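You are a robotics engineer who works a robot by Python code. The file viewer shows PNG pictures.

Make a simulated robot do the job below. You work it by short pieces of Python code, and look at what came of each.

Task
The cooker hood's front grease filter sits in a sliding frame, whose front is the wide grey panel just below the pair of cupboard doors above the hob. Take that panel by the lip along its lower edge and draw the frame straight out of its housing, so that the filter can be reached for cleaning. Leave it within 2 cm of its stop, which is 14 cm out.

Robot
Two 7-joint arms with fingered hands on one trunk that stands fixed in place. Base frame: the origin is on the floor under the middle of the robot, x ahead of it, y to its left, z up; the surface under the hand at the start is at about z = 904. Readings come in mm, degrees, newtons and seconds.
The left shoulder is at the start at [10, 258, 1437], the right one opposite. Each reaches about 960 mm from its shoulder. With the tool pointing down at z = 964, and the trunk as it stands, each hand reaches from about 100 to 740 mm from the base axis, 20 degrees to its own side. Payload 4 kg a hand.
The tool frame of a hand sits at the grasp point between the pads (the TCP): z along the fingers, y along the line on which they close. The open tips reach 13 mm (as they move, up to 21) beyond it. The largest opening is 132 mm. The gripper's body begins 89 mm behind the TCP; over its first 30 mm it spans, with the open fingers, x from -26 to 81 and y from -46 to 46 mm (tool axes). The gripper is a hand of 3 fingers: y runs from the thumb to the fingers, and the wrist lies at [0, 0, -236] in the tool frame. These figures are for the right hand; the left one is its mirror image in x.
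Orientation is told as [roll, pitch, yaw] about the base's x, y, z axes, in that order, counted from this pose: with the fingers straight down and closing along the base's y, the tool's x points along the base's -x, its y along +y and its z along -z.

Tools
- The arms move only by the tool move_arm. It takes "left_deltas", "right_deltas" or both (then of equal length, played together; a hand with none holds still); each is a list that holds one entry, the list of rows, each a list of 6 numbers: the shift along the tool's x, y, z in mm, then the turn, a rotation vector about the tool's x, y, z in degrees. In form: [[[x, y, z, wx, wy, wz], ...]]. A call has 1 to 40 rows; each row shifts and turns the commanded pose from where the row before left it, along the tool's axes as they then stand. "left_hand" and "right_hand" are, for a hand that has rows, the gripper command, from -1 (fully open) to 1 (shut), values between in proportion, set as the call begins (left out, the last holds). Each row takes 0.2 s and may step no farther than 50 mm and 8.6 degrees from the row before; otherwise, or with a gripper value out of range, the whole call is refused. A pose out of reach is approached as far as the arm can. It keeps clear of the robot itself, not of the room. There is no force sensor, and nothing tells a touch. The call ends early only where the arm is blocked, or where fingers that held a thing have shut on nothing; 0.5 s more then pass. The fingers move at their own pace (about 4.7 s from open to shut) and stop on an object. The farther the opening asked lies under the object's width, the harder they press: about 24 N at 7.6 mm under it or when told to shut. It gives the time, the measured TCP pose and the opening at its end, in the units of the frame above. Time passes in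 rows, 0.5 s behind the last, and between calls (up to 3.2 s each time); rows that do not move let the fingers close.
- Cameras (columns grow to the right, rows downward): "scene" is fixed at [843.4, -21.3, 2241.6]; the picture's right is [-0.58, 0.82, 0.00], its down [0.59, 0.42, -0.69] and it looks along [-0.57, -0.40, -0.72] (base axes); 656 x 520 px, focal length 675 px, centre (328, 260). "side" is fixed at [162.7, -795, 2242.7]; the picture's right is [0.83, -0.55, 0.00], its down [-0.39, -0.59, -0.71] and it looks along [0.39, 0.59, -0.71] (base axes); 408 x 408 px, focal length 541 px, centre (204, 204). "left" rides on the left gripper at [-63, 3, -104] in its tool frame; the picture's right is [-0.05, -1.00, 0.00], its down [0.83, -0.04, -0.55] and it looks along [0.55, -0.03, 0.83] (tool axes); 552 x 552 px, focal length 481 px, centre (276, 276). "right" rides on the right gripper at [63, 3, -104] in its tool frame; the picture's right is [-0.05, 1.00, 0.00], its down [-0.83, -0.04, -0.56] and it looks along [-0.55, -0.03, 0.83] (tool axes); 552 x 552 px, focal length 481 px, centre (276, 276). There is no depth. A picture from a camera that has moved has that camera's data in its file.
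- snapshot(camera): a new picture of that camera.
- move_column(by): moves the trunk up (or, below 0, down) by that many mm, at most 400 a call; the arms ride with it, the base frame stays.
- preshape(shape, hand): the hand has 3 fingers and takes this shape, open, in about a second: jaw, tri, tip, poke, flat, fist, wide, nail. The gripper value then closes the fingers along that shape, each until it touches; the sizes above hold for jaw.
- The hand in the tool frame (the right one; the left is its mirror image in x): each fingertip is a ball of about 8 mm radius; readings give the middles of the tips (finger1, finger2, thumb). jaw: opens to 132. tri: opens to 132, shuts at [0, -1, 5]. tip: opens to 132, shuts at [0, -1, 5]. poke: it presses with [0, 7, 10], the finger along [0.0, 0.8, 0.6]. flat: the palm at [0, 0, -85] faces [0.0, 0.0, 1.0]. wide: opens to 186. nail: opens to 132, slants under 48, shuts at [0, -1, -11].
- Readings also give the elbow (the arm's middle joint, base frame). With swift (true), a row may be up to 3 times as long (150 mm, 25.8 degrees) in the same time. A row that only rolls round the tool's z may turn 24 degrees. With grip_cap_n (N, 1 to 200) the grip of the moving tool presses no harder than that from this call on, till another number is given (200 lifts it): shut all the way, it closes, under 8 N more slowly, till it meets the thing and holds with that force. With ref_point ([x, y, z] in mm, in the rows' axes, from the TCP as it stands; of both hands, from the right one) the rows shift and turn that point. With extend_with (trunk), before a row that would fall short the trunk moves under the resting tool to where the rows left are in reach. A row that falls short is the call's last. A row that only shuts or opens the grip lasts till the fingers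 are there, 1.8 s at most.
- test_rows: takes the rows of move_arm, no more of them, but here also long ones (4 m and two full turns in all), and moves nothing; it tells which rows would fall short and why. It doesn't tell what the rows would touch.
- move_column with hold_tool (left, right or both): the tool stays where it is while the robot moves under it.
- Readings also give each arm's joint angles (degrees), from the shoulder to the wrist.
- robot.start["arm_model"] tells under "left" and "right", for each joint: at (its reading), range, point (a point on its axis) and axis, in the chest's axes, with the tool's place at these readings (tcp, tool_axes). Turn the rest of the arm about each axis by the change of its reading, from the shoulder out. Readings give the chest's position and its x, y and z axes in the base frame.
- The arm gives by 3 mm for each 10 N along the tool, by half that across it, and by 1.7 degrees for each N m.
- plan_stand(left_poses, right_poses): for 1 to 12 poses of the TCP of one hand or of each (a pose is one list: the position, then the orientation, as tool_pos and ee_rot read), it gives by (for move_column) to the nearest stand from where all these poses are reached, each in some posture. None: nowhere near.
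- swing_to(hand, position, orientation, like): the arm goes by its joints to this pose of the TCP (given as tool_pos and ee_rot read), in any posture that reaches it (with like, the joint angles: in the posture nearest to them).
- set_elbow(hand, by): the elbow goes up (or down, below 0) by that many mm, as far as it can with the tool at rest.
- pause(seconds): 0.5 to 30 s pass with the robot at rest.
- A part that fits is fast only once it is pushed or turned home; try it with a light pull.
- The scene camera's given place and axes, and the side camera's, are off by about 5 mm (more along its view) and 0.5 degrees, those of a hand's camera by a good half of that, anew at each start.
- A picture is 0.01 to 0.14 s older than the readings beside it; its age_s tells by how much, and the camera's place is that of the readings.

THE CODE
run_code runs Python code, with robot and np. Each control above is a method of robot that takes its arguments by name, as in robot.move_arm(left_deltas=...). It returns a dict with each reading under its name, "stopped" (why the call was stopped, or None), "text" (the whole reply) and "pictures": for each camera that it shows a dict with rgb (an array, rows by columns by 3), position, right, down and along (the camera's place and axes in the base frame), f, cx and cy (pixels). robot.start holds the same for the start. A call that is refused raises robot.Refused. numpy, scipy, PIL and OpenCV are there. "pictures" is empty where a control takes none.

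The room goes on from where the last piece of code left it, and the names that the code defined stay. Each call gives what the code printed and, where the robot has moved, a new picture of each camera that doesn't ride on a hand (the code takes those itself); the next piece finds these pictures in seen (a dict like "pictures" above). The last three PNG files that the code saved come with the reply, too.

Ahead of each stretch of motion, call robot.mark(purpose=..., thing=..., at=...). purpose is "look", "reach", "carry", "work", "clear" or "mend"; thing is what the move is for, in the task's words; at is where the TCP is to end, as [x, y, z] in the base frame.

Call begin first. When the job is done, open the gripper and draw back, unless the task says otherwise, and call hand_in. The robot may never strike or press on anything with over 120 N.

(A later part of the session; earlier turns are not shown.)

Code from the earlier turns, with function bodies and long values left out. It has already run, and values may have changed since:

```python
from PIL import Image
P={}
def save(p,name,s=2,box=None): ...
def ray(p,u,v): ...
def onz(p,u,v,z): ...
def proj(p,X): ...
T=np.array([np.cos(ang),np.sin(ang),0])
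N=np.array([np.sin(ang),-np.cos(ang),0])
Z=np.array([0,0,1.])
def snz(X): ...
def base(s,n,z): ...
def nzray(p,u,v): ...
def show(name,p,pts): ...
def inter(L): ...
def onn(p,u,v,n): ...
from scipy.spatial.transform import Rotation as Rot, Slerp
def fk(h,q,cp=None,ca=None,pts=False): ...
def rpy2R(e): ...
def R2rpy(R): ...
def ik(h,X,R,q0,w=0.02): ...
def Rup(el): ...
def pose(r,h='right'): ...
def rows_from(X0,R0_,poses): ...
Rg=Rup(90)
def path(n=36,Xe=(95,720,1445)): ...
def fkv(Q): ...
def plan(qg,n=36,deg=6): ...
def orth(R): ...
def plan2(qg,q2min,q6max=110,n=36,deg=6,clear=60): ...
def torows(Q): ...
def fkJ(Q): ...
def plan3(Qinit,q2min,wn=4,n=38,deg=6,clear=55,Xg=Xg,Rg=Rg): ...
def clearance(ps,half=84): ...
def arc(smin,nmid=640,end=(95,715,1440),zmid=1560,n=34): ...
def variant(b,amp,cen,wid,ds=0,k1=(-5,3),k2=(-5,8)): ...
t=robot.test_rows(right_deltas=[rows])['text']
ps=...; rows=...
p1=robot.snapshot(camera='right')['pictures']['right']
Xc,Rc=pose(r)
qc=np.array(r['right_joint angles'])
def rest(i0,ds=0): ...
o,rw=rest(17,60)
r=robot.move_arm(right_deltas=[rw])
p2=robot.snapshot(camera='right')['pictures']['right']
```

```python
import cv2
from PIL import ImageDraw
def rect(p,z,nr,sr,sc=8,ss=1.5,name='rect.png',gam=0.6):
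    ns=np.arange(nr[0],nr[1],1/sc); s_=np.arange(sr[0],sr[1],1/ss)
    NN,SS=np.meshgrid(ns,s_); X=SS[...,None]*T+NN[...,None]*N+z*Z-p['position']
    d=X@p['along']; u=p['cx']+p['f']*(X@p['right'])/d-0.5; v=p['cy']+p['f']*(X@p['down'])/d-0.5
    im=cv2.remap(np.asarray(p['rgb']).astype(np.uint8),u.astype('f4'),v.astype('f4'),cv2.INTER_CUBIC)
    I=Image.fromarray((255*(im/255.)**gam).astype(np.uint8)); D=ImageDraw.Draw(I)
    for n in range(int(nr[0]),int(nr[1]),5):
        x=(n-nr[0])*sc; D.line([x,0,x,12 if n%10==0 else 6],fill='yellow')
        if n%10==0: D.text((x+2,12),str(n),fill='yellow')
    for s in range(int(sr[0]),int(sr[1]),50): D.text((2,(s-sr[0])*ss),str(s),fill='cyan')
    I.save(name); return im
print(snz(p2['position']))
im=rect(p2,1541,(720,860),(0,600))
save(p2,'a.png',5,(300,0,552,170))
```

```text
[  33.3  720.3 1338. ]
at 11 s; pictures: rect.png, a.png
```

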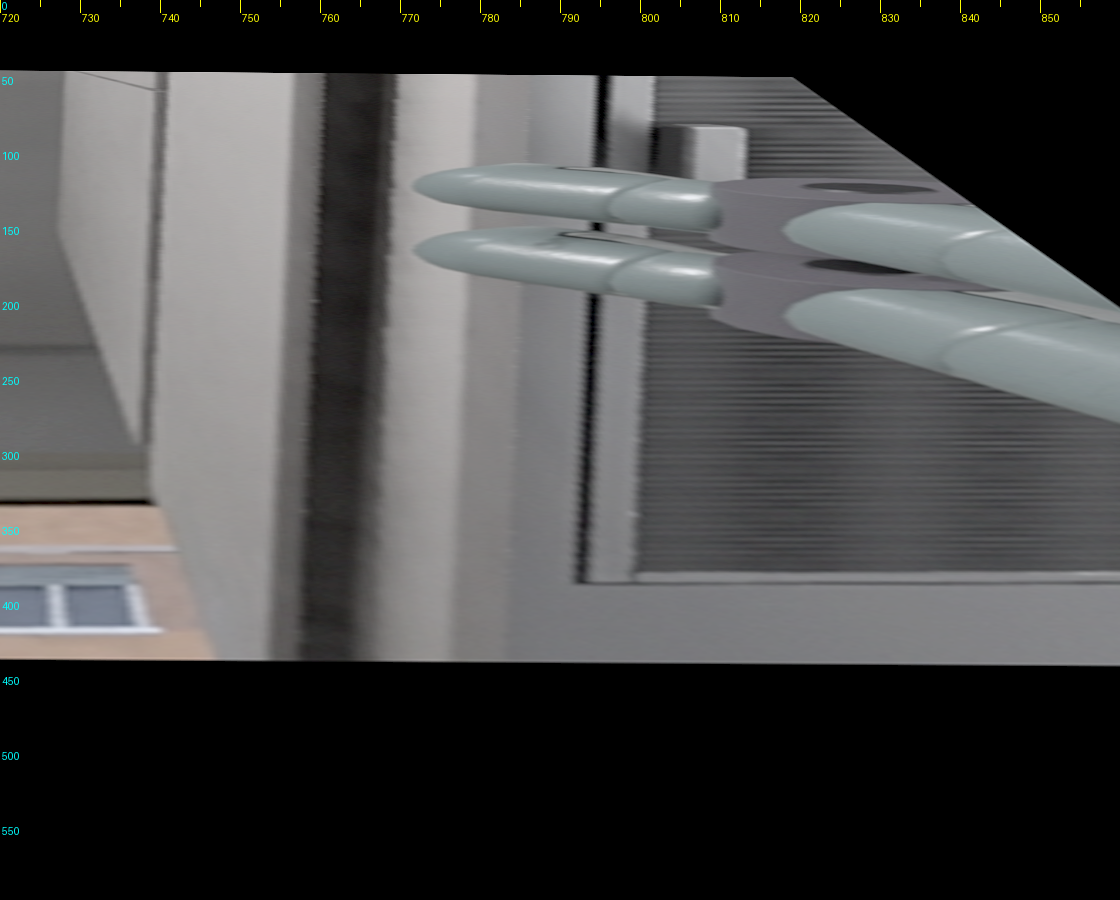

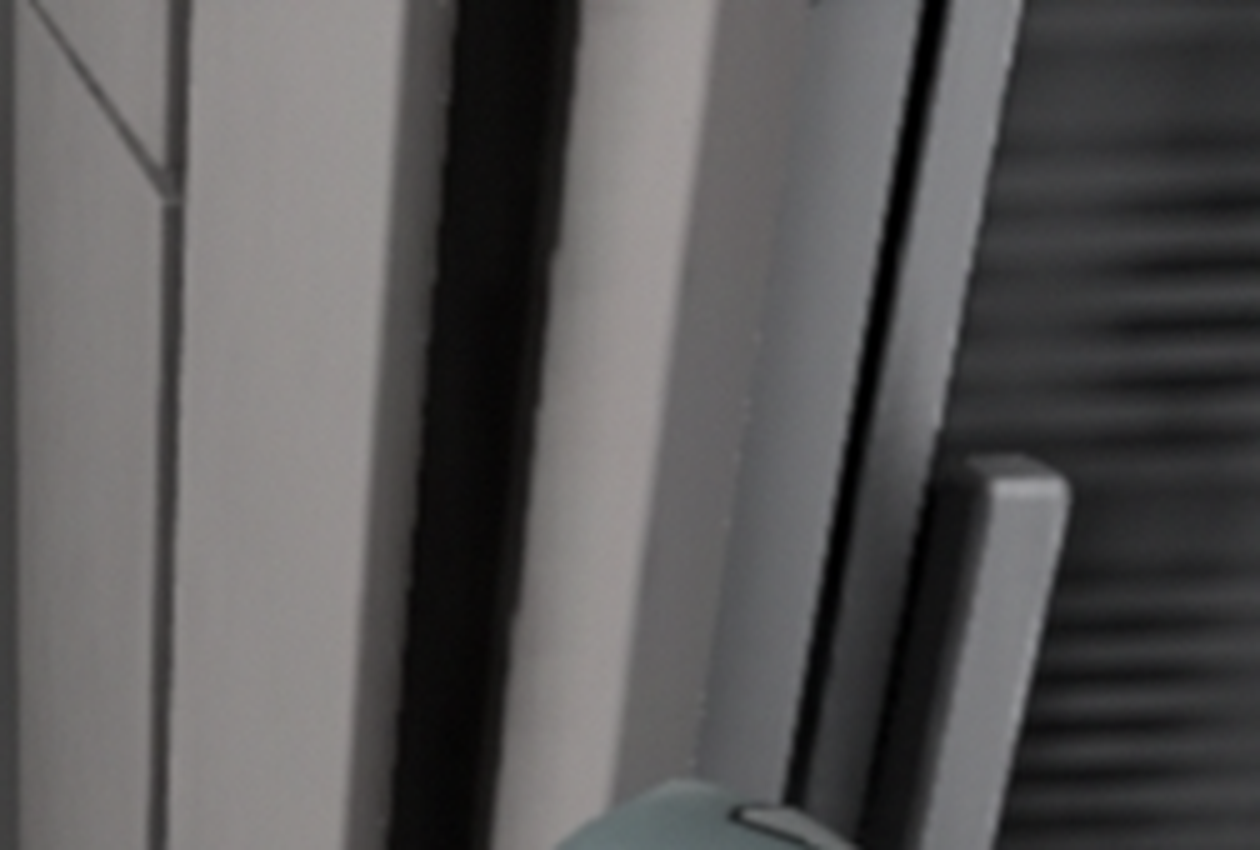

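```python
def stretch(p,box,lo_,hi_,name,s=4,blur=0):
    a=np.asarray(p['rgb']).astype('f4').mean(2)
    if blur: a=cv2.GaussianBlur(a,(0,0),blur)
    a=np.clip((a-lo_)/(hi_-lo_),0,1)*255
    I=Image.fromarray(a.astype(np.uint8)).crop(box); I.resize((I.width*s,I.height*s),Image.BICUBIC).save(name)
print(np.asarray(P['right']['rgb'])[480,300],np.asarray(P['right']['rgb'])[320,50])
stretch(P['right'],(0,250,552,552),115,160,'a.png',2,0.8)
save(P['scene'],'b.png',12,(130,140,180,220))
stretch(p1,(130,50,552,220),170,215,'c.png',3,0.6)
```

```text
[135 131 130] [150 146 144]
at 11 s; pictures: a.png, b.png, c.png
```

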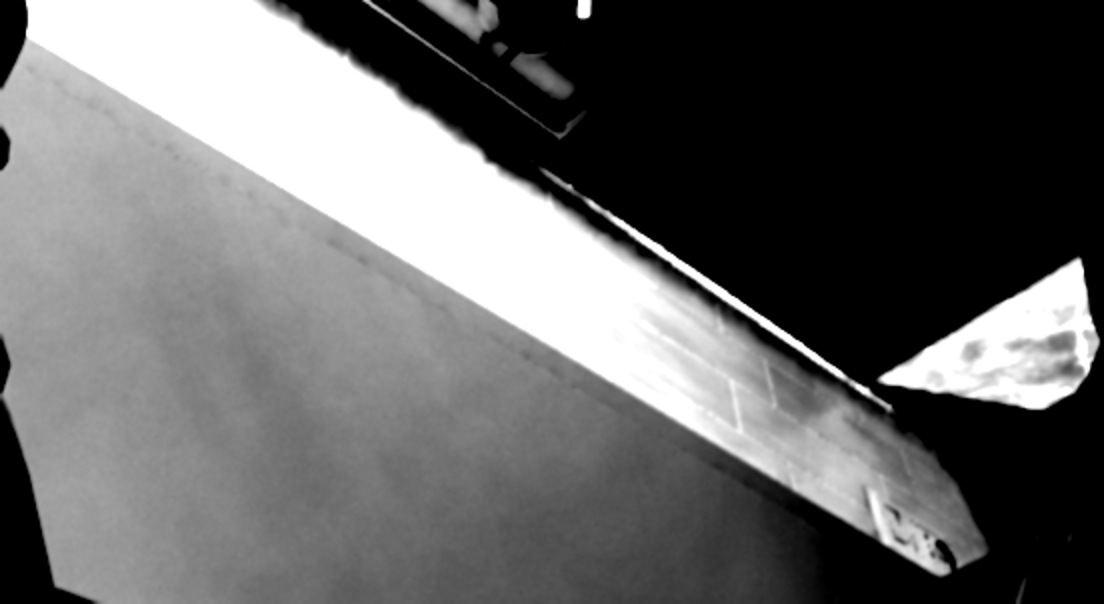

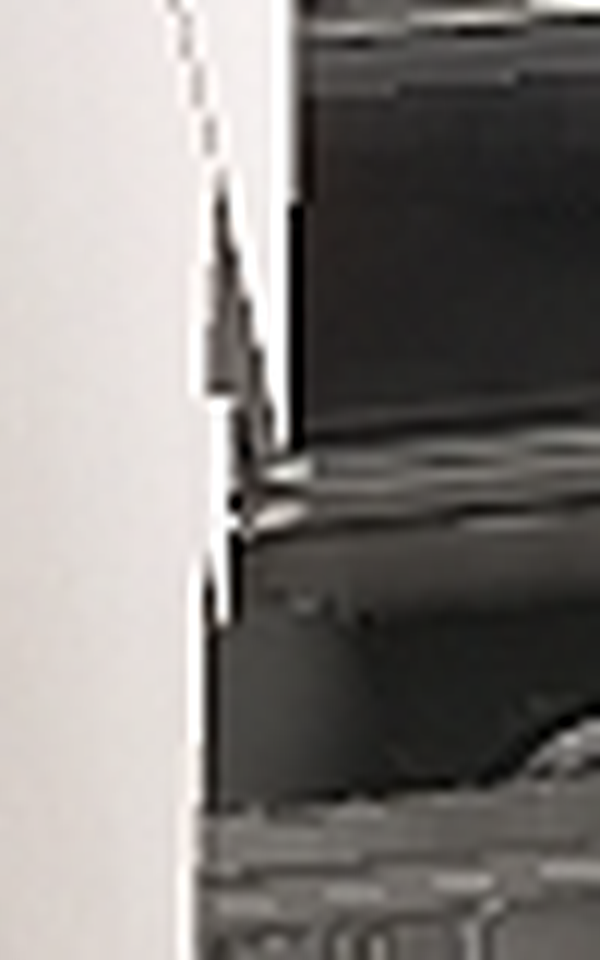

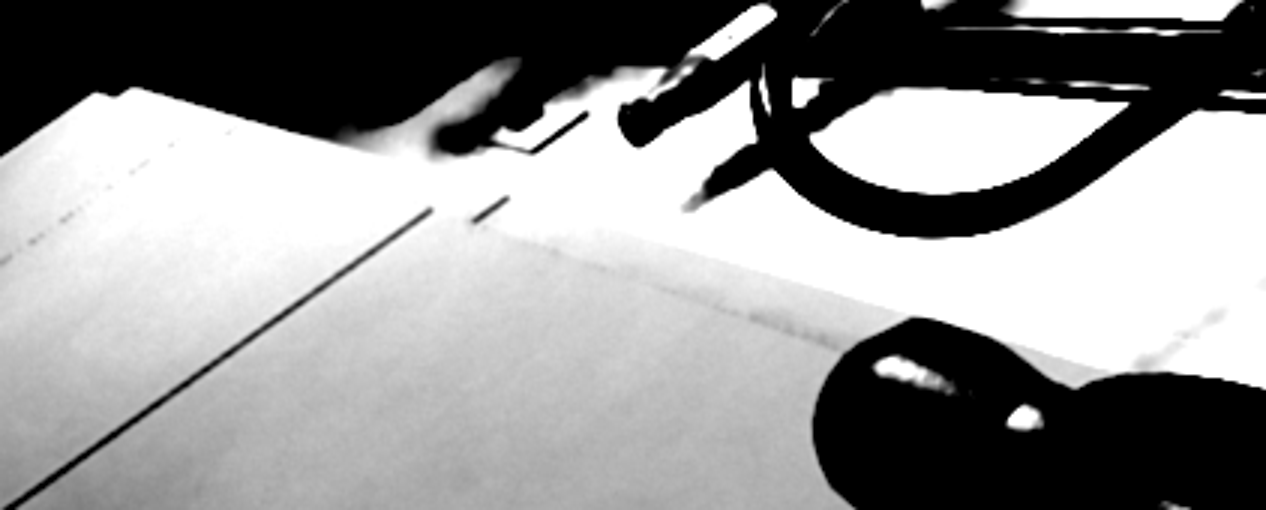

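```python
ang2=np.radians(45.0); T2=np.array([np.cos(ang2),np.sin(ang2),0]); N2=np.array([np.sin(ang2),-np.cos(ang2),0]); Rg2=np.c_[-T2,N2,Z]
def line(X0,R0_,X1,R1,n,ease=True):
    sl=Slerp([0,1],Rot.from_matrix([R0_,R1])); a=np.linspace(0,1,n+1)[1:]
    if ease: a=np.clip(0.5*a+0.5*(3*a**2-2*a**3),0,1)
    return [(X0+(X1-X0)*k,sl(k).as_matrix()) for k in a]
Xc,Rc=pose(r); Xt=base(30,777,1478)
robot.mark(purpose='reach',thing="lip of the hood's grey front panel",at=[float(v) for v in Xt])
r=robot.move_arm(right_deltas=[rows_from(Xc,Rc,line(Xc,Rc,Xt,Rg2,6))],right_hand=0.45)
print(r['text']);print(snz(pose(r)[0]))
p3=robot.snapshot(camera='right')['pictures']['right'];save(p3,'r3.png',2)
print(snz(p3['position']))
im=rect(p3,1541,(720,860),(-50,400))
```

```text
time_s: 13.1
left_tool_pos: [335.5, -55.0, 1706.2]
left_ee_rot: [-0.1, -0.1, 0.0]
left_opening: 132.0
left_shape: jaw
left_fingertips: [[-11.7, 73.8, 4.5], [11.1, 74.5, 4.5], [-1.2, -74.2, 4.3]]
left_joint angles: [168.2, -8.9, -146.5, 50.0, 0.9, 115.1, -55.1]
left_elbow: [100.7, 187.1, 1756.6]
right_tool_pos: [564.0, -532.3, 1476.4]
right_ee_rot: [-179.8, -0.2, 45.3]
right_opening: 36.1
right_shape: jaw
right_fingertips: [[11.8, 25.7, 4.4], [-12.2, 26.0, 5.2], [0.2, -26.5, 3.2]]
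right_joint angles: [32.8, 28.5, -6.2, 68.4, 27.8, 79.2, 140.4]
right_elbow: [199.4, -417.0, 1199.8]
right joints allow a turn about the tool's z of: [40.0, -350.0]
trunk travel left (down, up): [-462.0, 0.0]
chest position: [-26.5, -2.7, 1435.4]
chest axes: [[1.0, 0.0, -0.0024], [0.0, 1.0, 0.002], [0.0024, -0.002, 1.0]]
[  27.8  775.  1476.4]
[ -34.9  779.8 1372.7]
at 13 s; pictures: scene, side, r3.png, rect.png
```

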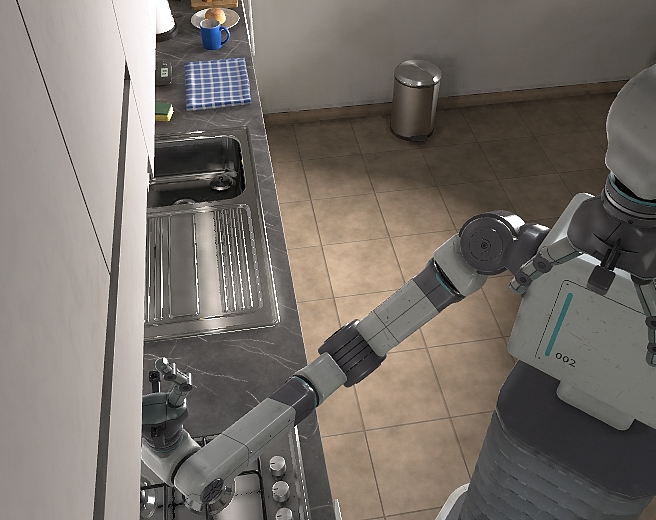

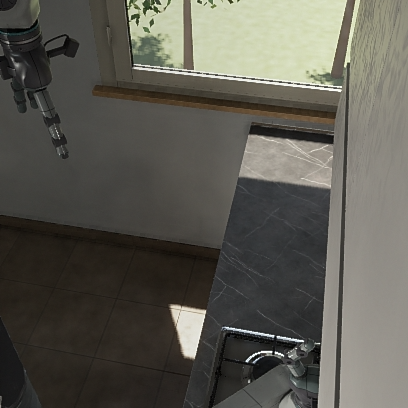

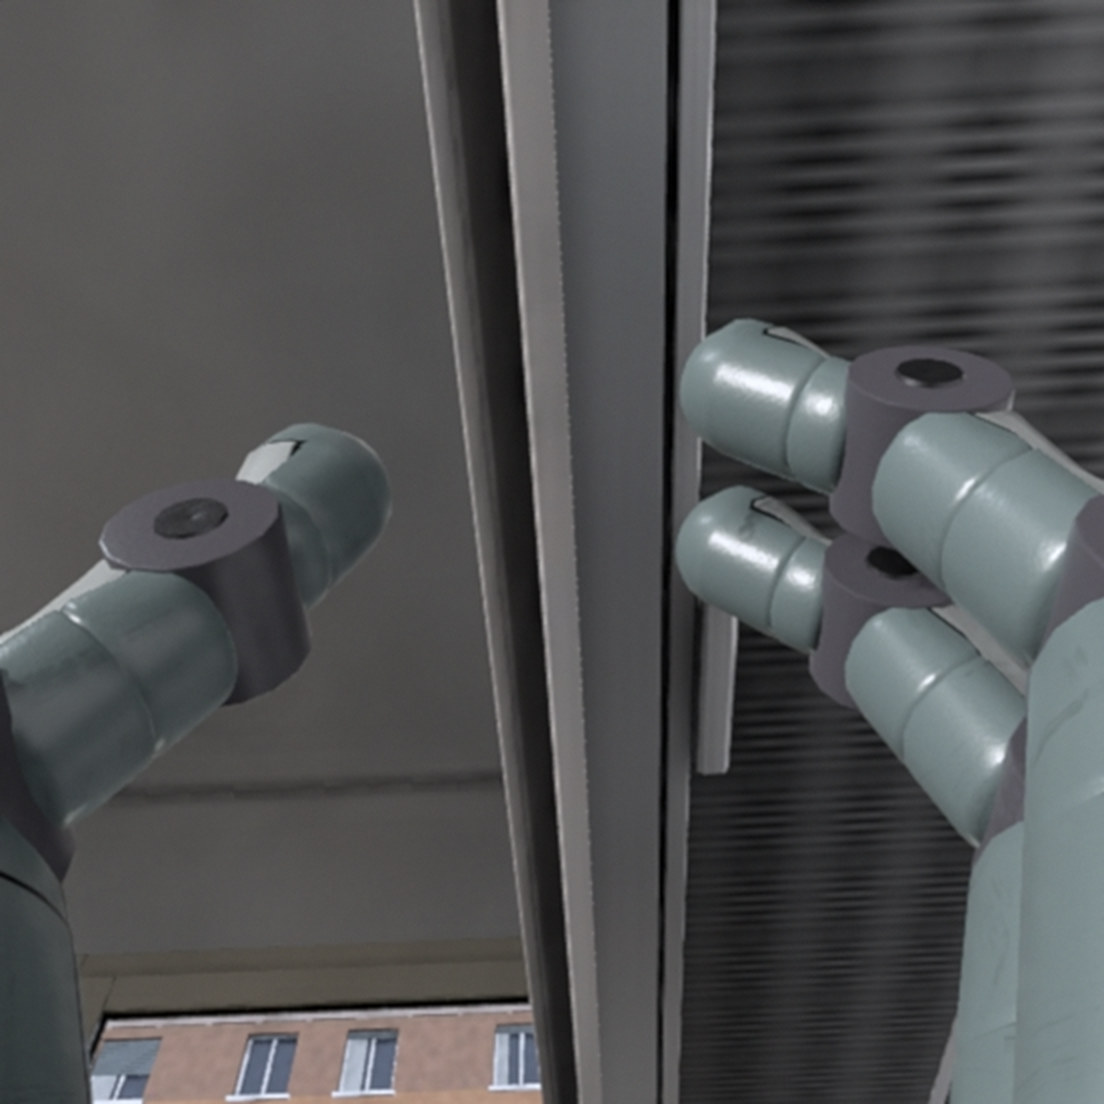

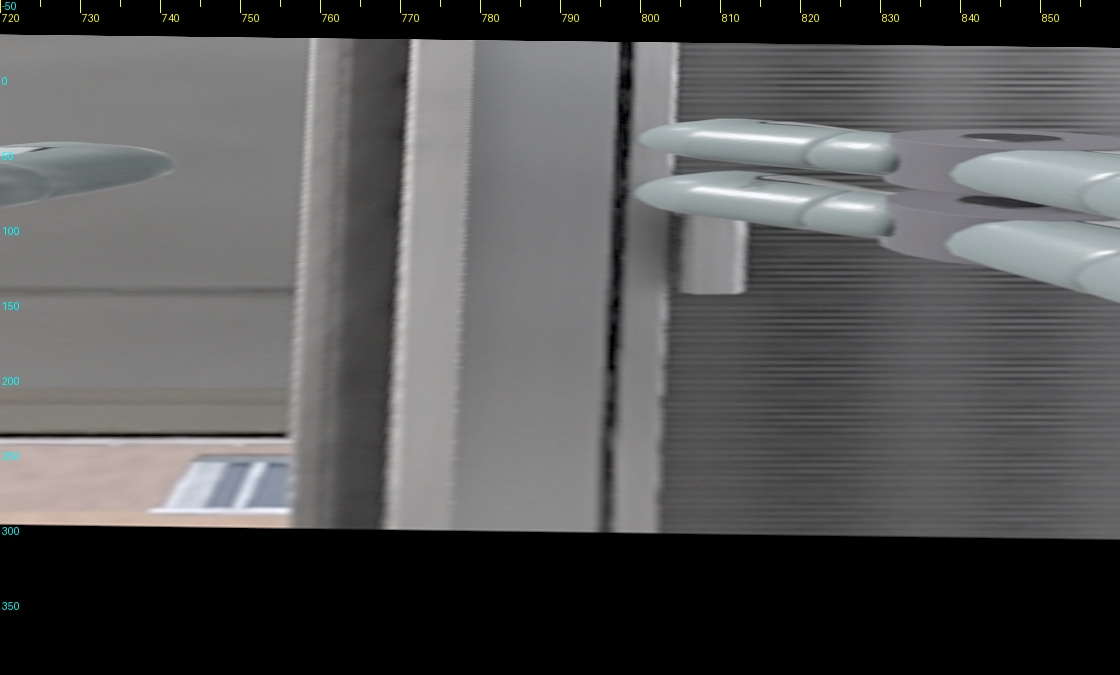

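```python
Xc,Rc=pose(r)
I=Image.open('r3.png');D=ImageDraw.Draw(I)
for tp in r['right_fingertips']:
    Xw=Xc+Rc@np.array(tp); uv=proj(p3,Xw)*2; rr=2*p3['f']*8/((Xw-p3['position'])@p3['along'])
    print(snz(Xw),uv,rr); D.ellipse([uv[0]-rr,uv[1]-rr,uv[0]+rr,uv[1]+rr],outline='red')
I.save('a.png')
def edge(p,z,n0,ss,w=3,sign=1):
    out=[];g=np.asarray(p['rgb']).astype('f4').mean(2)
    for s in ss:
        ns=n0-0.007*(s-60)+np.arange(-w,w,0.05)
        prof=0
        for ds in np.linspace(-4,4,9):
            uv=np.array([proj(p,base(s+ds,n,z)) for n in ns]).astype('f4')-0.5
            prof=prof+cv2.remap(g,uv[None,:,0],uv[None,:,1],cv2.INTER_LINEAR)[0]
        from scipy.ndimage import gaussian_filter1d
        out.append(ns[np.argmax(sign*gaussian_filter1d(prof,6,order=1))])
    c=np.polyfit(np.array(ss)-30,out,1); return round(c[1],2),round(44.6-np.degrees(c[0]),2)
print('lip front p3',edge(p3,1541,770.5,range(-10,290,20)),'lip back',edge(p3,1541,778.3,range(-10,290,20),sign=-1))
print('p2 panel back',edge(p2,1541,760.5,range(60,420,20),sign=-1),'lip front',edge(p2,1541,779.2,[55,70,85,100]+list(range(210,420,20)),sign=-1))
```

```text
[  16.3  800.9 1480.7] [747.3 400.6] 65.51889258183559
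[  40.3  800.9 1481.6] [737.7 559. ] 58.53861772592486
[  27.3  748.5 1479.7] [337.8 505.8] 61.884001391547926
lip front p3 (np.float64(770.81), np.float64(45.17)) lip back (np.float64(778.75), np.float64(45.12))
p2 panel back (np.float64(760.6), np.float64(45.1)) lip front (np.float64(779.65), np.float64(45.09))
at 13 s; pictures: a.png
```

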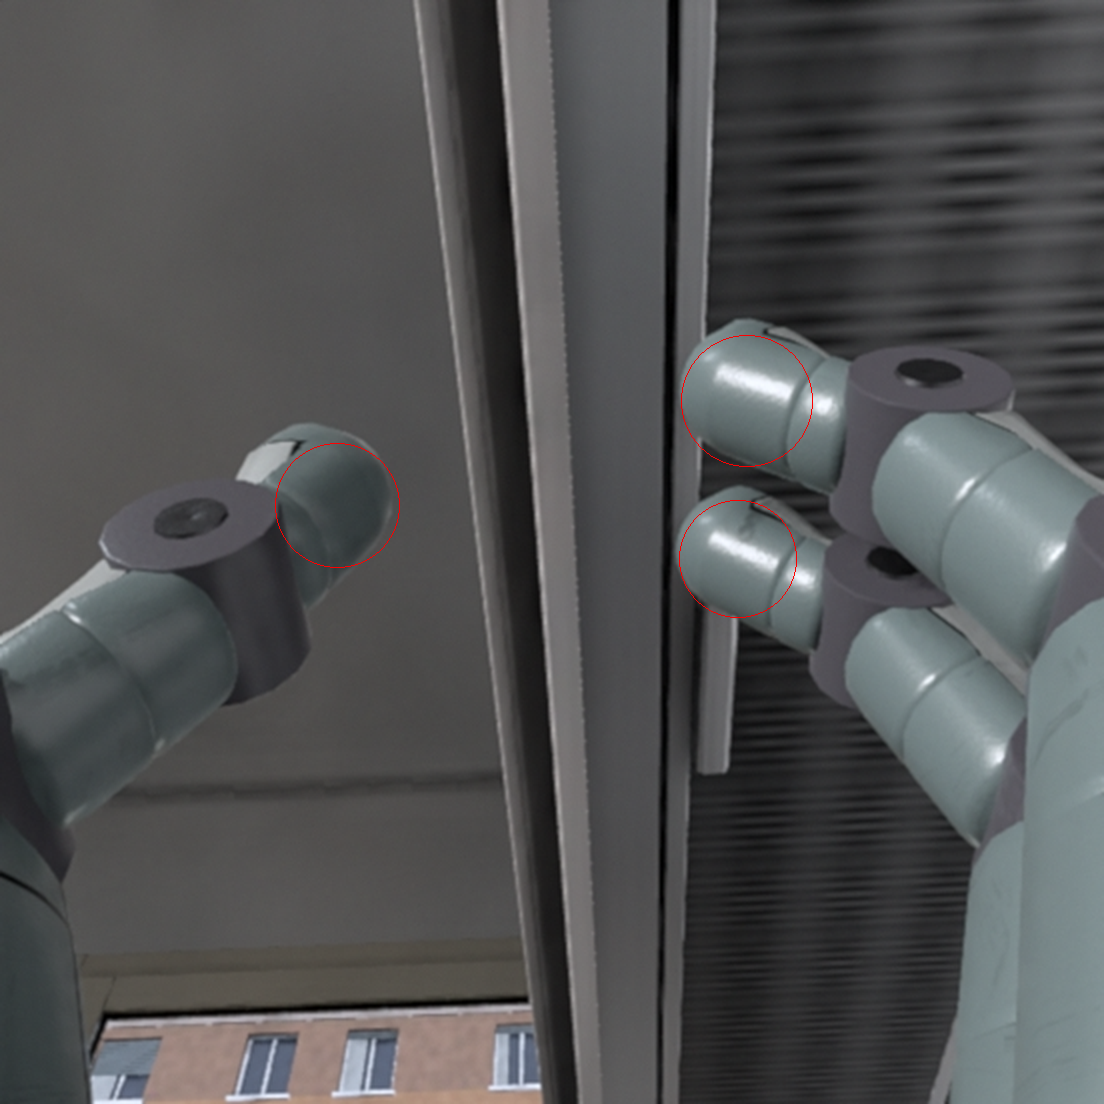

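```python
Xc,Rc=pose(r); Xt=base(28,776.0,1528)
robot.mark(purpose='reach',thing="lip of the hood's grey front panel",at=[float(v) for v in Xt])
r=robot.move_arm(right_deltas=[rows_from(Xc,Rc,line(Xc,Rc,Xt,Rc,5))])
print(r['text']);print(snz(pose(r)[0]))
p4=robot.snapshot(camera='right')['pictures']['right'];save(p4,'r4.png',2)
print(snz(p4['position']))
im=rect(p4,1541,(720,860),(-50,300))
```

```text
time_s: 14.6
left_tool_pos: [335.4, -55.0, 1706.2]
left_ee_rot: [-0.1, -0.1, 0.0]
left_opening: 132.0
left_shape: jaw
left_fingertips: [[-11.7, 73.8, 4.5], [11.1, 74.5, 4.5], [-1.2, -74.2, 4.3]]
left_joint angles: [168.2, -8.9, -146.5, 49.9, 0.9, 115.1, -55.1]
left_elbow: [100.7, 187.1, 1756.6]
right_tool_pos: [564.5, -532.6, 1526.7]
right_ee_rot: [-179.8, -0.2, 45.3]
right_opening: 36.3
right_shape: jaw
right_fingertips: [[11.8, 25.7, 4.4], [-12.2, 26.0, 5.2], [0.2, -26.5, 3.2]]
right_joint angles: [34.6, 29.4, -5.1, 73.0, 28.5, 72.8, 139.4]
right_elbow: [205.0, -423.2, 1210.6]
right joints allow a turn about the tool's z of: [40.0, -350.0]
trunk travel left (down, up): [-462.0, 0.0]
chest position: [-26.5, -2.7, 1435.4]
chest axes: [[1.0, 0.0, -0.0024], [0.0, 1.0, 0.0019], [0.0024, -0.0019, 1.0]]
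[  28.   775.6 1526.7]
[ -34.4  780.7 1422.4]
at 15 s; pictures: scene, side, r4.png, rect.png
```

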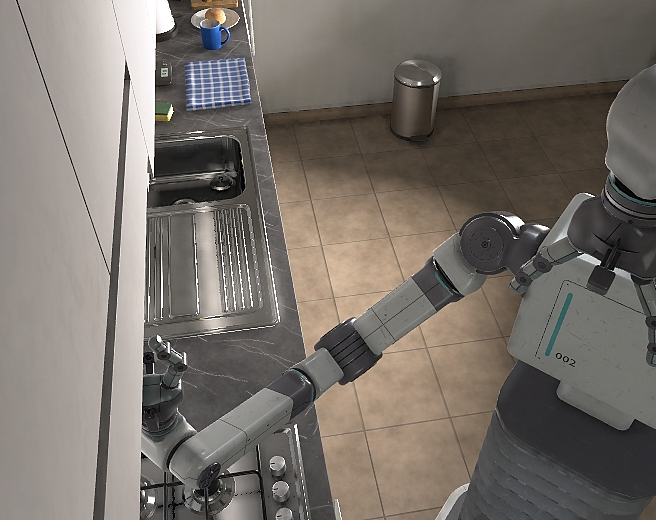

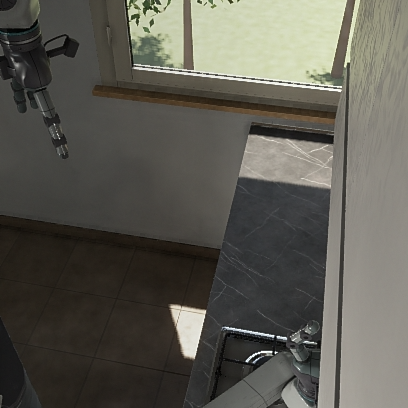

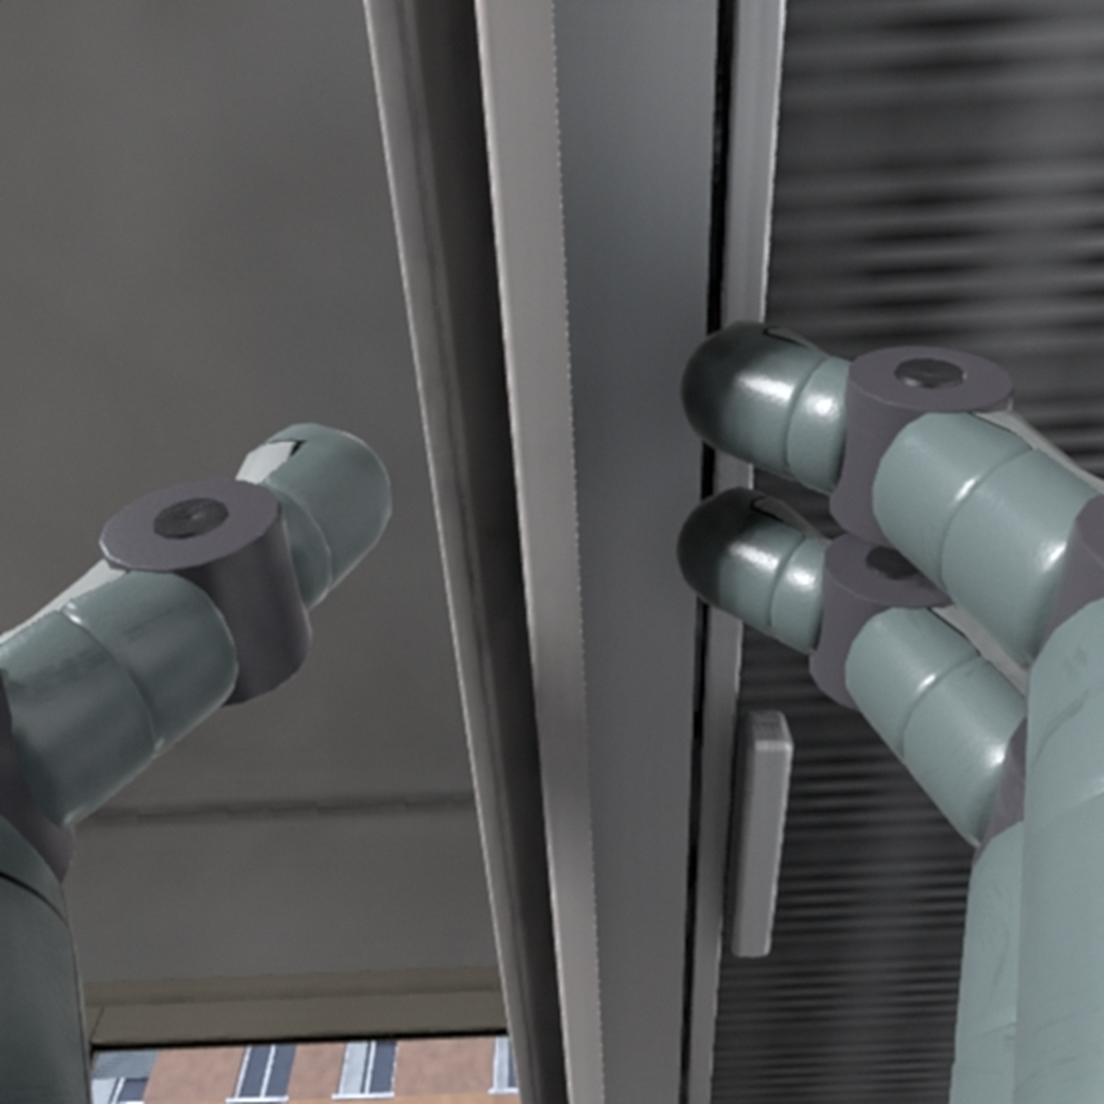

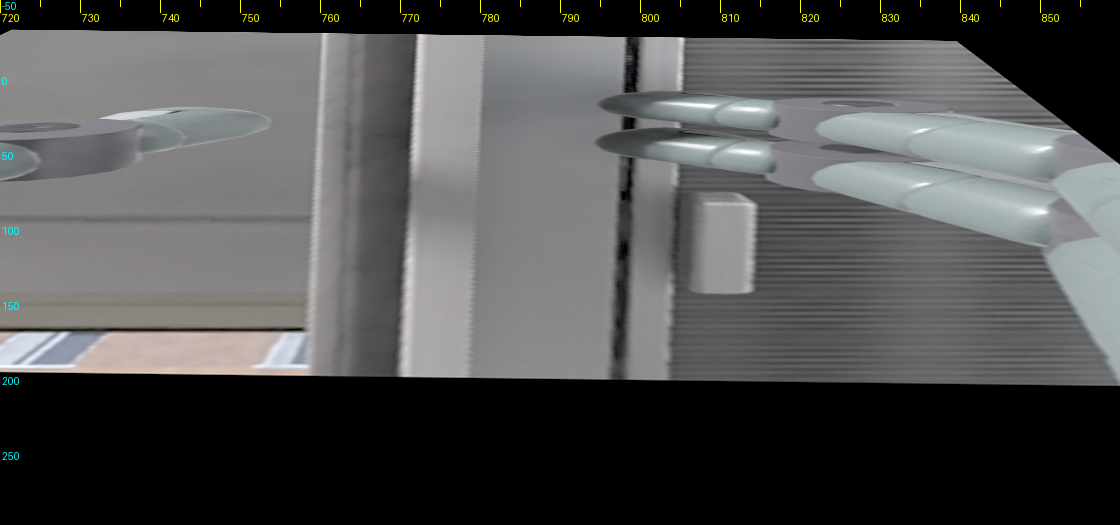

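```python
r=robot.move_arm(right_deltas=[[[0,0,0,0,0,0]]],right_hand=1.0)
print(r['text']);print(snz(pose(r)[0]))
p5=robot.snapshot(camera='right')['pictures']['right'];save(p5,'r5.png',2)
```

```text
time_s: 16.6
left_tool_pos: [335.6, -55.0, 1706.2]
left_ee_rot: [-0.1, -0.1, 0.0]
left_opening: 132.0
left_shape: jaw
left_fingertips: [[-11.7, 73.8, 4.5], [11.1, 74.5, 4.5], [-1.2, -74.2, 4.3]]
left_joint angles: [168.3, -8.9, -146.5, 50.0, 0.9, 115.1, -55.1]
left_elbow: [102.9, 187.3, 1757.2]
right_tool_pos: [564.9, -532.7, 1527.1]
right_ee_rot: [-179.8, -0.2, 45.3]
right_opening: 3.2
right_shape: jaw
right_fingertips: [[12.1, 10.3, 4.6], [-12.9, 9.3, 4.7], [0.6, -8.4, 2.9]]
right_joint angles: [34.6, 29.4, -5.1, 73.1, 28.6, 72.7, 139.3]
right_elbow: [205.0, -423.2, 1210.6]
right joints allow a turn about the tool's z of: [40.0, -350.0]
trunk travel left (down, up): [-462.0, 0.0]
chest position: [-26.2, -2.8, 1435.4]
chest axes: [[1.0, 0.0, -0.0025], [0.0, 1.0, 0.002], [0.0025, -0.002, 1.0]]
[  28.2  775.9 1527.1]
at 17 s; pictures: scene, side, r5.png
```

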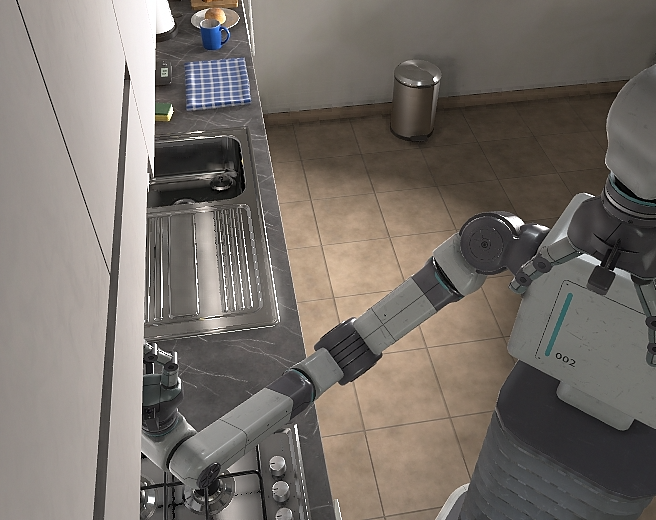

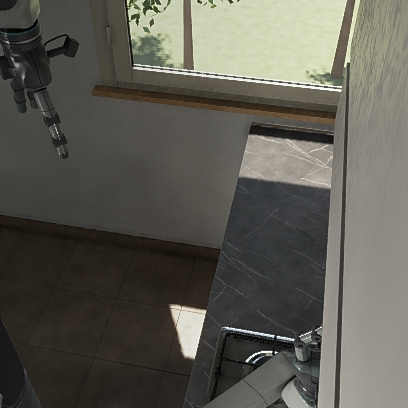

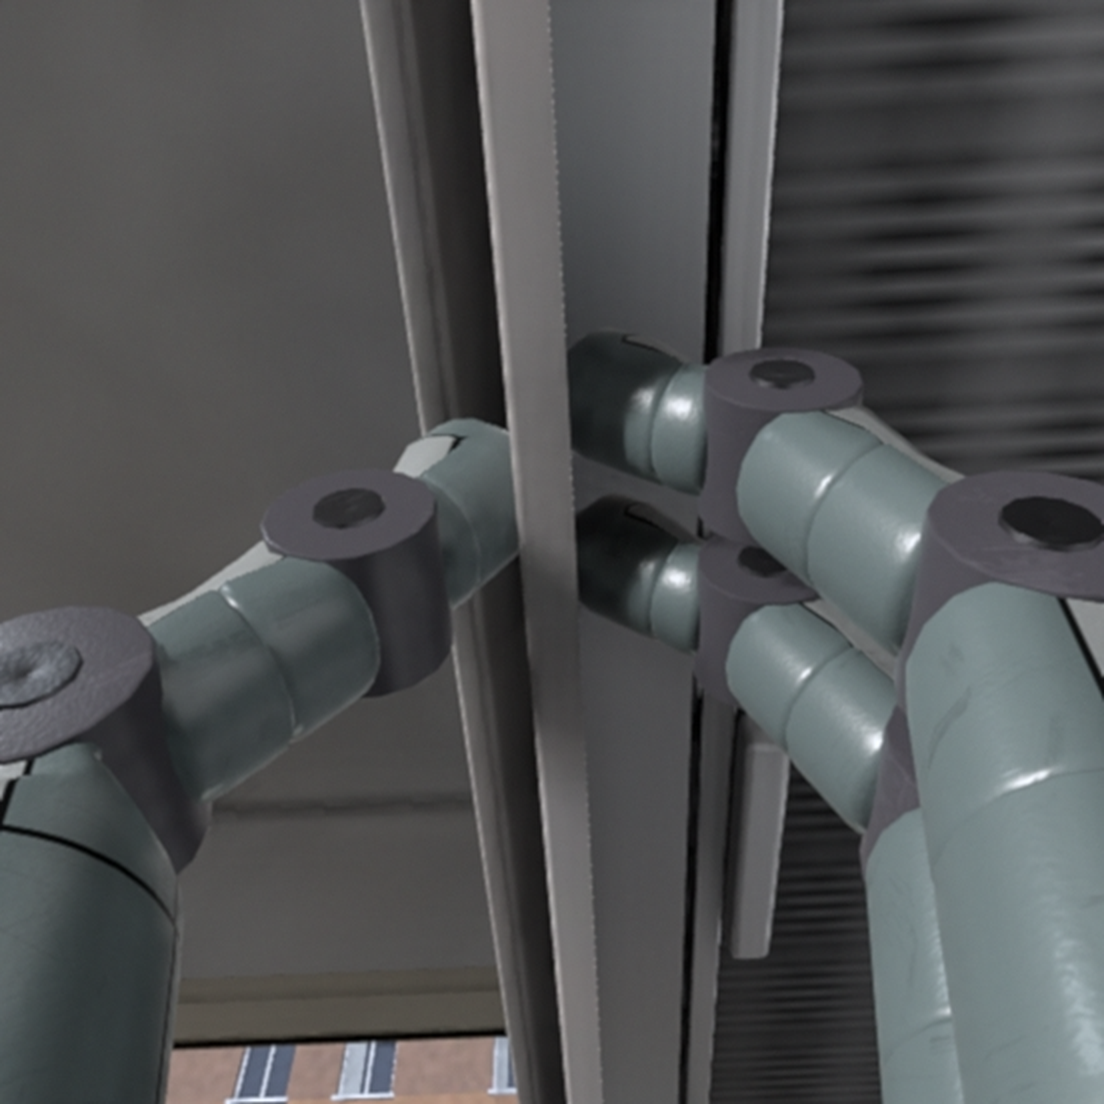

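```python
a3=np.radians(45.1); N3=np.array([np.sin(a3),-np.cos(a3),0])
Xc,Rc=pose(r); Xgrip=Xc.copy(); Xt=Xc-138*N3
k=np.linspace(0,1,19)[1:]; k=0.2*k+0.8*(3*k**2-2*k**3)
rw=rows_from(Xc,Rc,[(Xc+(Xt-Xc)*a,Rc) for a in k])
t=robot.test_rows(right_deltas=[rw])['text'];print(t)
if t.startswith('every'):
    robot.mark(purpose='work',thing="sliding frame of the hood's front grease filter",at=[float(v) for v in Xt])
    r=robot.move_arm(right_deltas=[rw])
    print(r['text']);print(snz(pose(r)[0]),(Xgrip-pose(r)[0])@N3)
    p6=robot.snapshot(camera='right')['pictures']['right'];save(p6,'r6.png',2)
```

```text
every row is in reach
right fingertips at the last pose, as now bent (base frame): [[466.0, -451.0, 1532.0], [483.0, -434.0, 1532.0], [461.0, -429.0, 1530.0]]
time_s: 20.5
left_tool_pos: [336.0, -56.0, 1706.3]
left_ee_rot: [0.0, 0.0, 0.0]
left_opening: 132.0
left_shape: jaw
left_fingertips: [[-11.7, 73.8, 4.5], [11.1, 74.5, 4.5], [-1.2, -74.2, 4.3]]
left_joint angles: [168.3, -8.9, -146.5, 50.0, 0.9, 115.1, -55.1]
left_elbow: [102.9, 187.3, 1757.2]
right_tool_pos: [468.6, -437.7, 1526.6]
right_ee_rot: [-179.4, 0.0, 45.2]
right_opening: 3.3
right_shape: jaw
right_fingertips: [[12.1, 10.3, 4.6], [-12.9, 9.3, 4.7], [0.0, -7.3, 2.9]]
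right_joint angles: [14.3, 22.5, 0.9, 105.3, 25.0, 61.1, 129.4]
right_elbow: [120.2, -390.8, 1139.1]
right joints allow a turn about the tool's z of: [70.0, -180.0]
trunk travel left (down, up): [-462.0, 0.0]
chest position: [-25.5, -3.7, 1436.3]
chest axes: [[1.0, -0.0001, -0.0029], [0.0001, 1.0, 0.0026], [0.0029, -0.0026, 1.0]]
[  26.3  640.7 1526.6] 135.27092558734682
at 21 s; pictures: scene, side, r6.png
```

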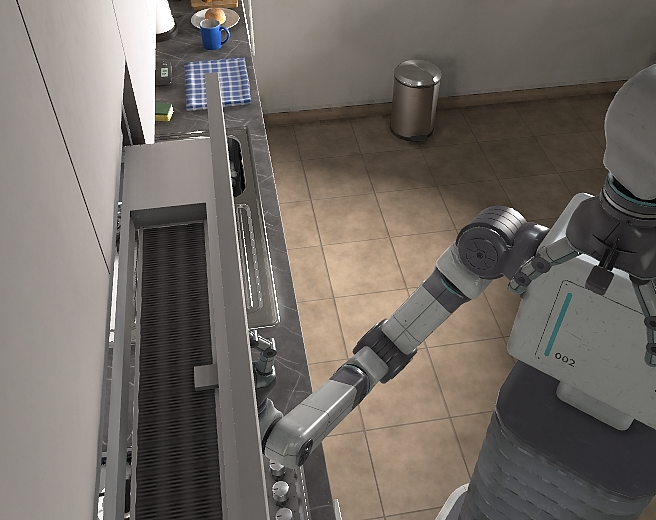

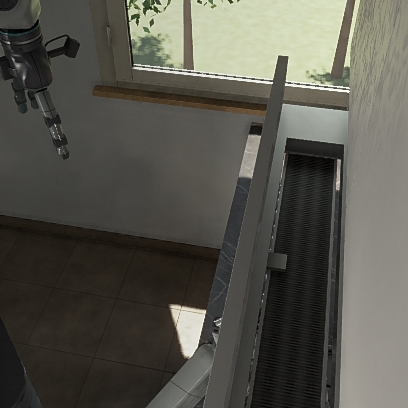

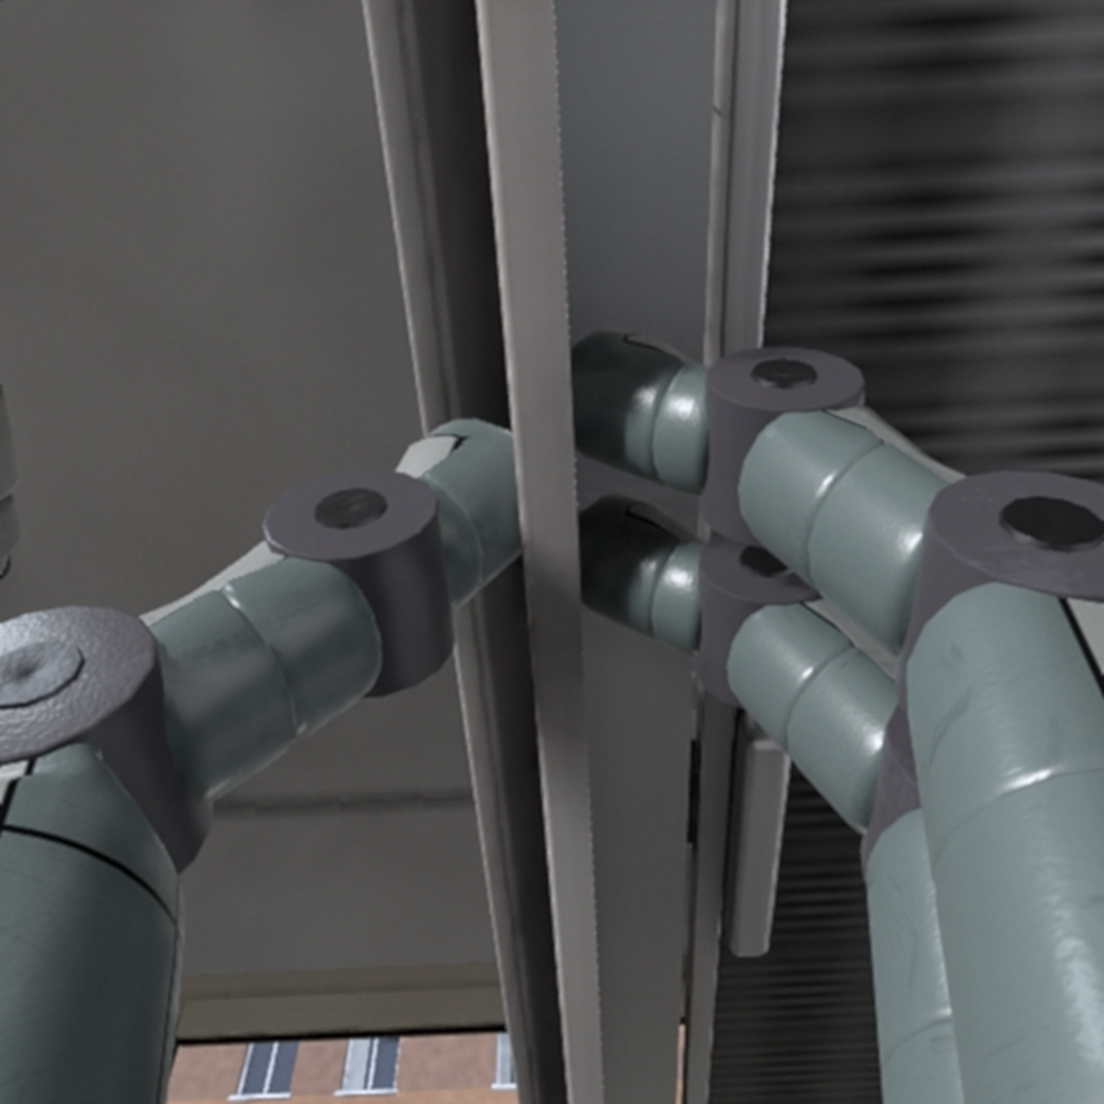

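```python
Xc,Rc=pose(r); Xt=Xc-115*Z-60*N3
k=np.linspace(0,1,9)[1:]; k=0.5*k+0.5*(3*k**2-2*k**3)
rw=rows_from(Xc,Rc,[(Xc-115*Z*a-60*N3*a**2.5,Rc) for a in k])
t=robot.test_rows(right_deltas=[rw])['text'];print(t)
if t.startswith('every'):
    robot.mark(purpose='clear',thing="lip of the hood's grey front panel",at=[float(v) for v in Xt])
    r=robot.move_arm(right_deltas=[[[0,0,0,0,0,0]]],right_hand=0.45); print(r['right_opening'],r['stopped'])
    if r['right_opening']>25:
        r=robot.move_arm(right_deltas=[rw],right_hand=-1)
    print(r['text']);print(snz(pose(r)[0]))
    p7=robot.snapshot(camera='right')['pictures']['right'];save(p7,'r7.png',2)
    im=rect(p7,1517,(580,720),(-50,400))
```

```text
every row is in reach
right fingertips at the last pose, as now bent (base frame): [[424.0, -409.0, 1417.0], [441.0, -392.0, 1417.0], [420.0, -389.0, 1415.0]]
37.3 None
time_s: 24.0
left_tool_pos: [335.4, -53.9, 1707.8]
left_ee_rot: [-0.1, -0.1, 0.0]
left_opening: 132.0
left_shape: jaw
left_fingertips: [[-11.7, 73.8, 4.5], [11.1, 74.5, 4.5], [-1.2, -74.2, 4.3]]
left_joint angles: [167.9, -9.1, -146.6, 49.5, 0.9, 115.2, -55.1]
left_elbow: [101.6, 187.6, 1757.4]
right_tool_pos: [424.2, -394.0, 1414.5]
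right_ee_rot: [-179.8, 0.1, 45.2]
right_opening: 131.6
right_shape: jaw
right_fingertips: [[12.1, 73.5, 5.1], [-13.0, 74.4, 5.0], [0.2, -75.5, 3.6]]
right_joint angles: [1.3, 18.4, -2.6, 105.0, 19.2, 75.2, 127.8]
right_elbow: [48.3, -361.6, 1113.9]
right joints allow a turn about the tool's z of: [70.0, -110.0]
trunk travel left (down, up): [-462.0, 0.0]
chest position: [-26.8, -1.9, 1436.6]
chest axes: [[1.0, 0.0, -0.0014], [0.0, 1.0, 0.0012], [0.0014, -0.0012, 1.0]]
[  25.4  578.4 1414.5]
at 24 s; pictures: scene, side, r7.png, rect.png
```

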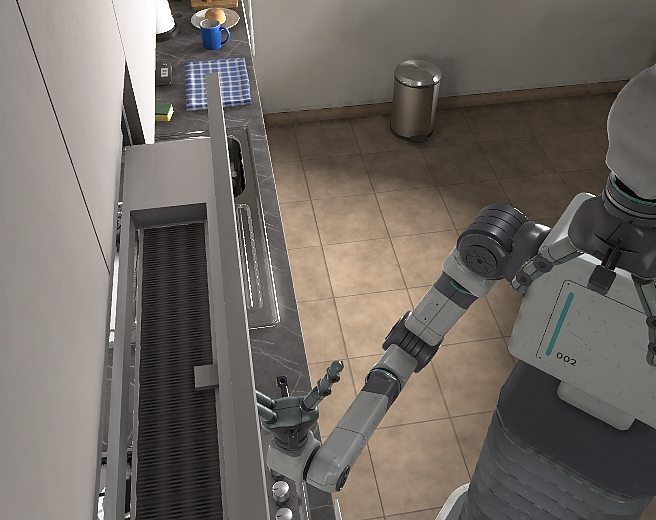

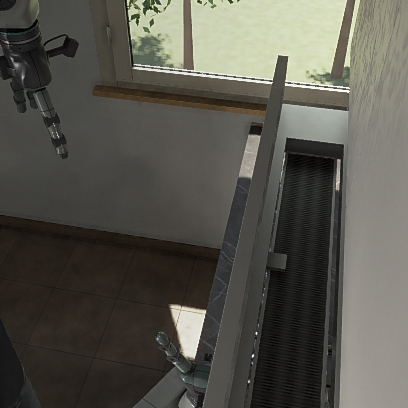

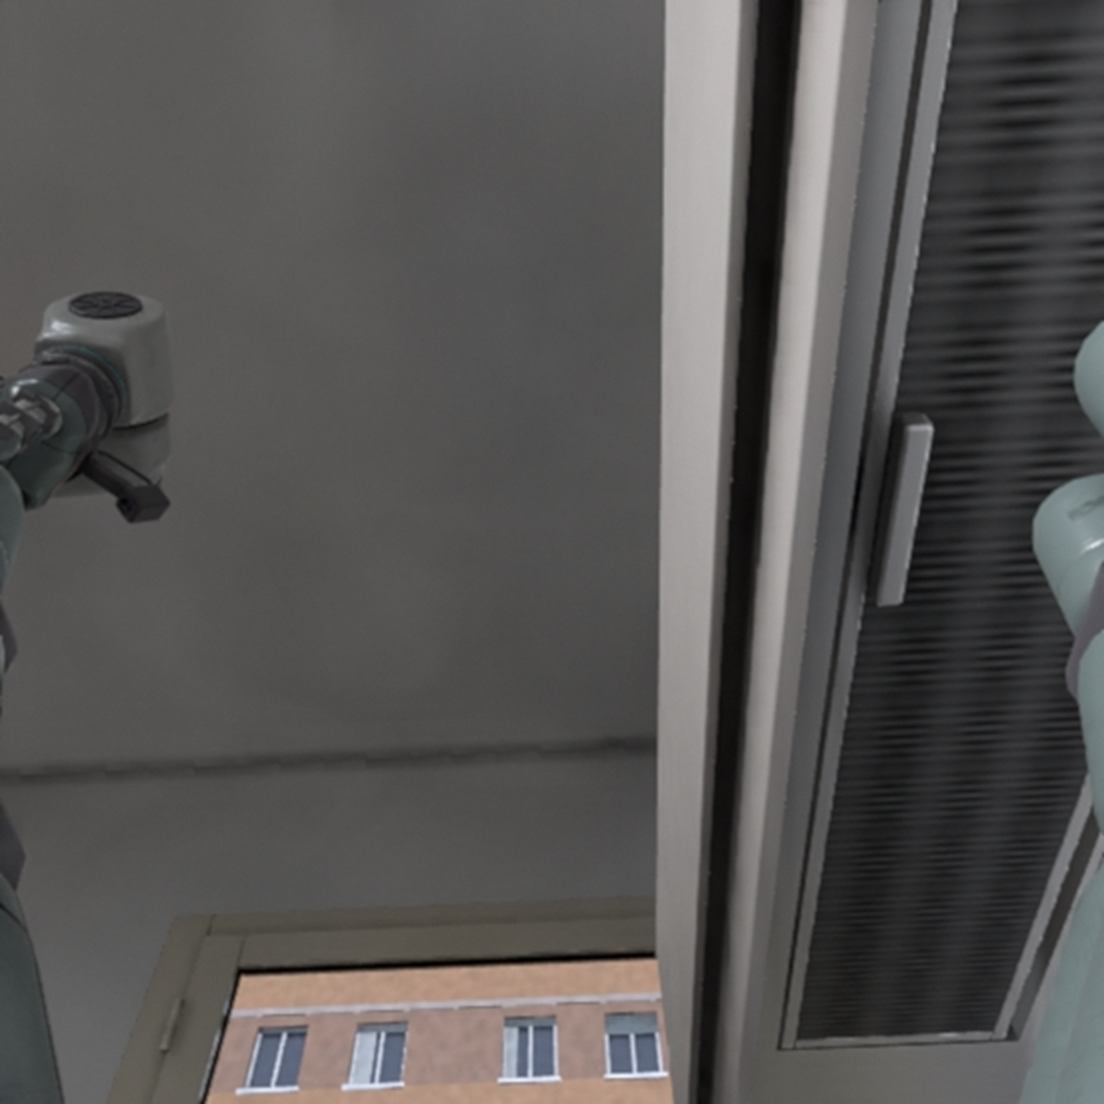

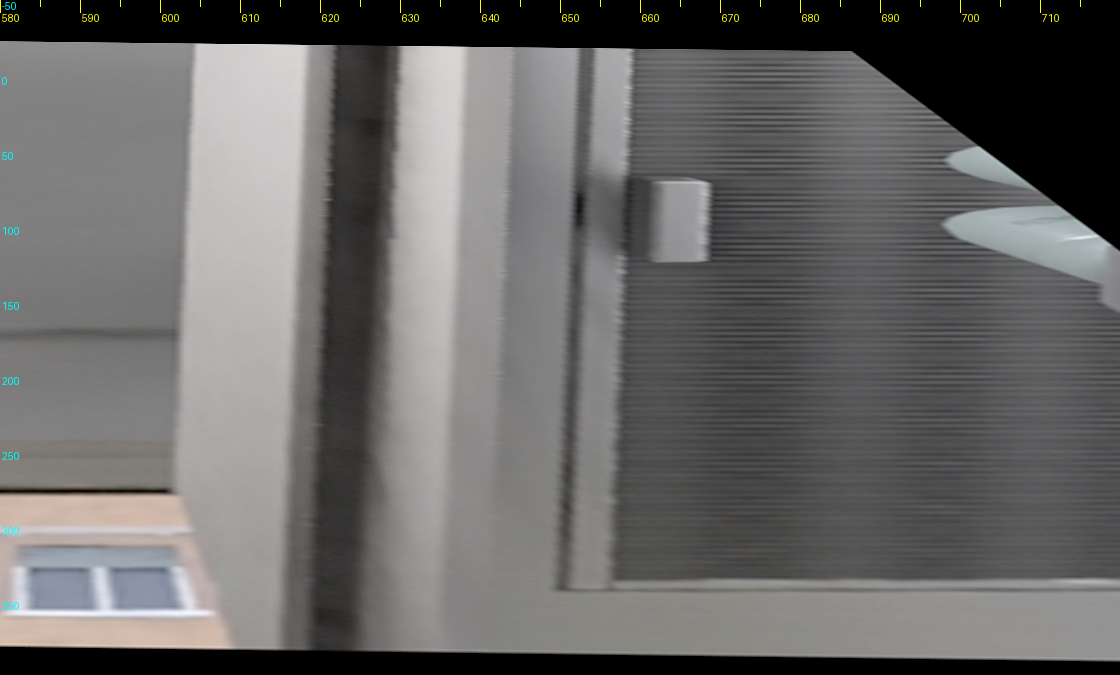

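Request:
hand_in()

```text
Handed in.
```

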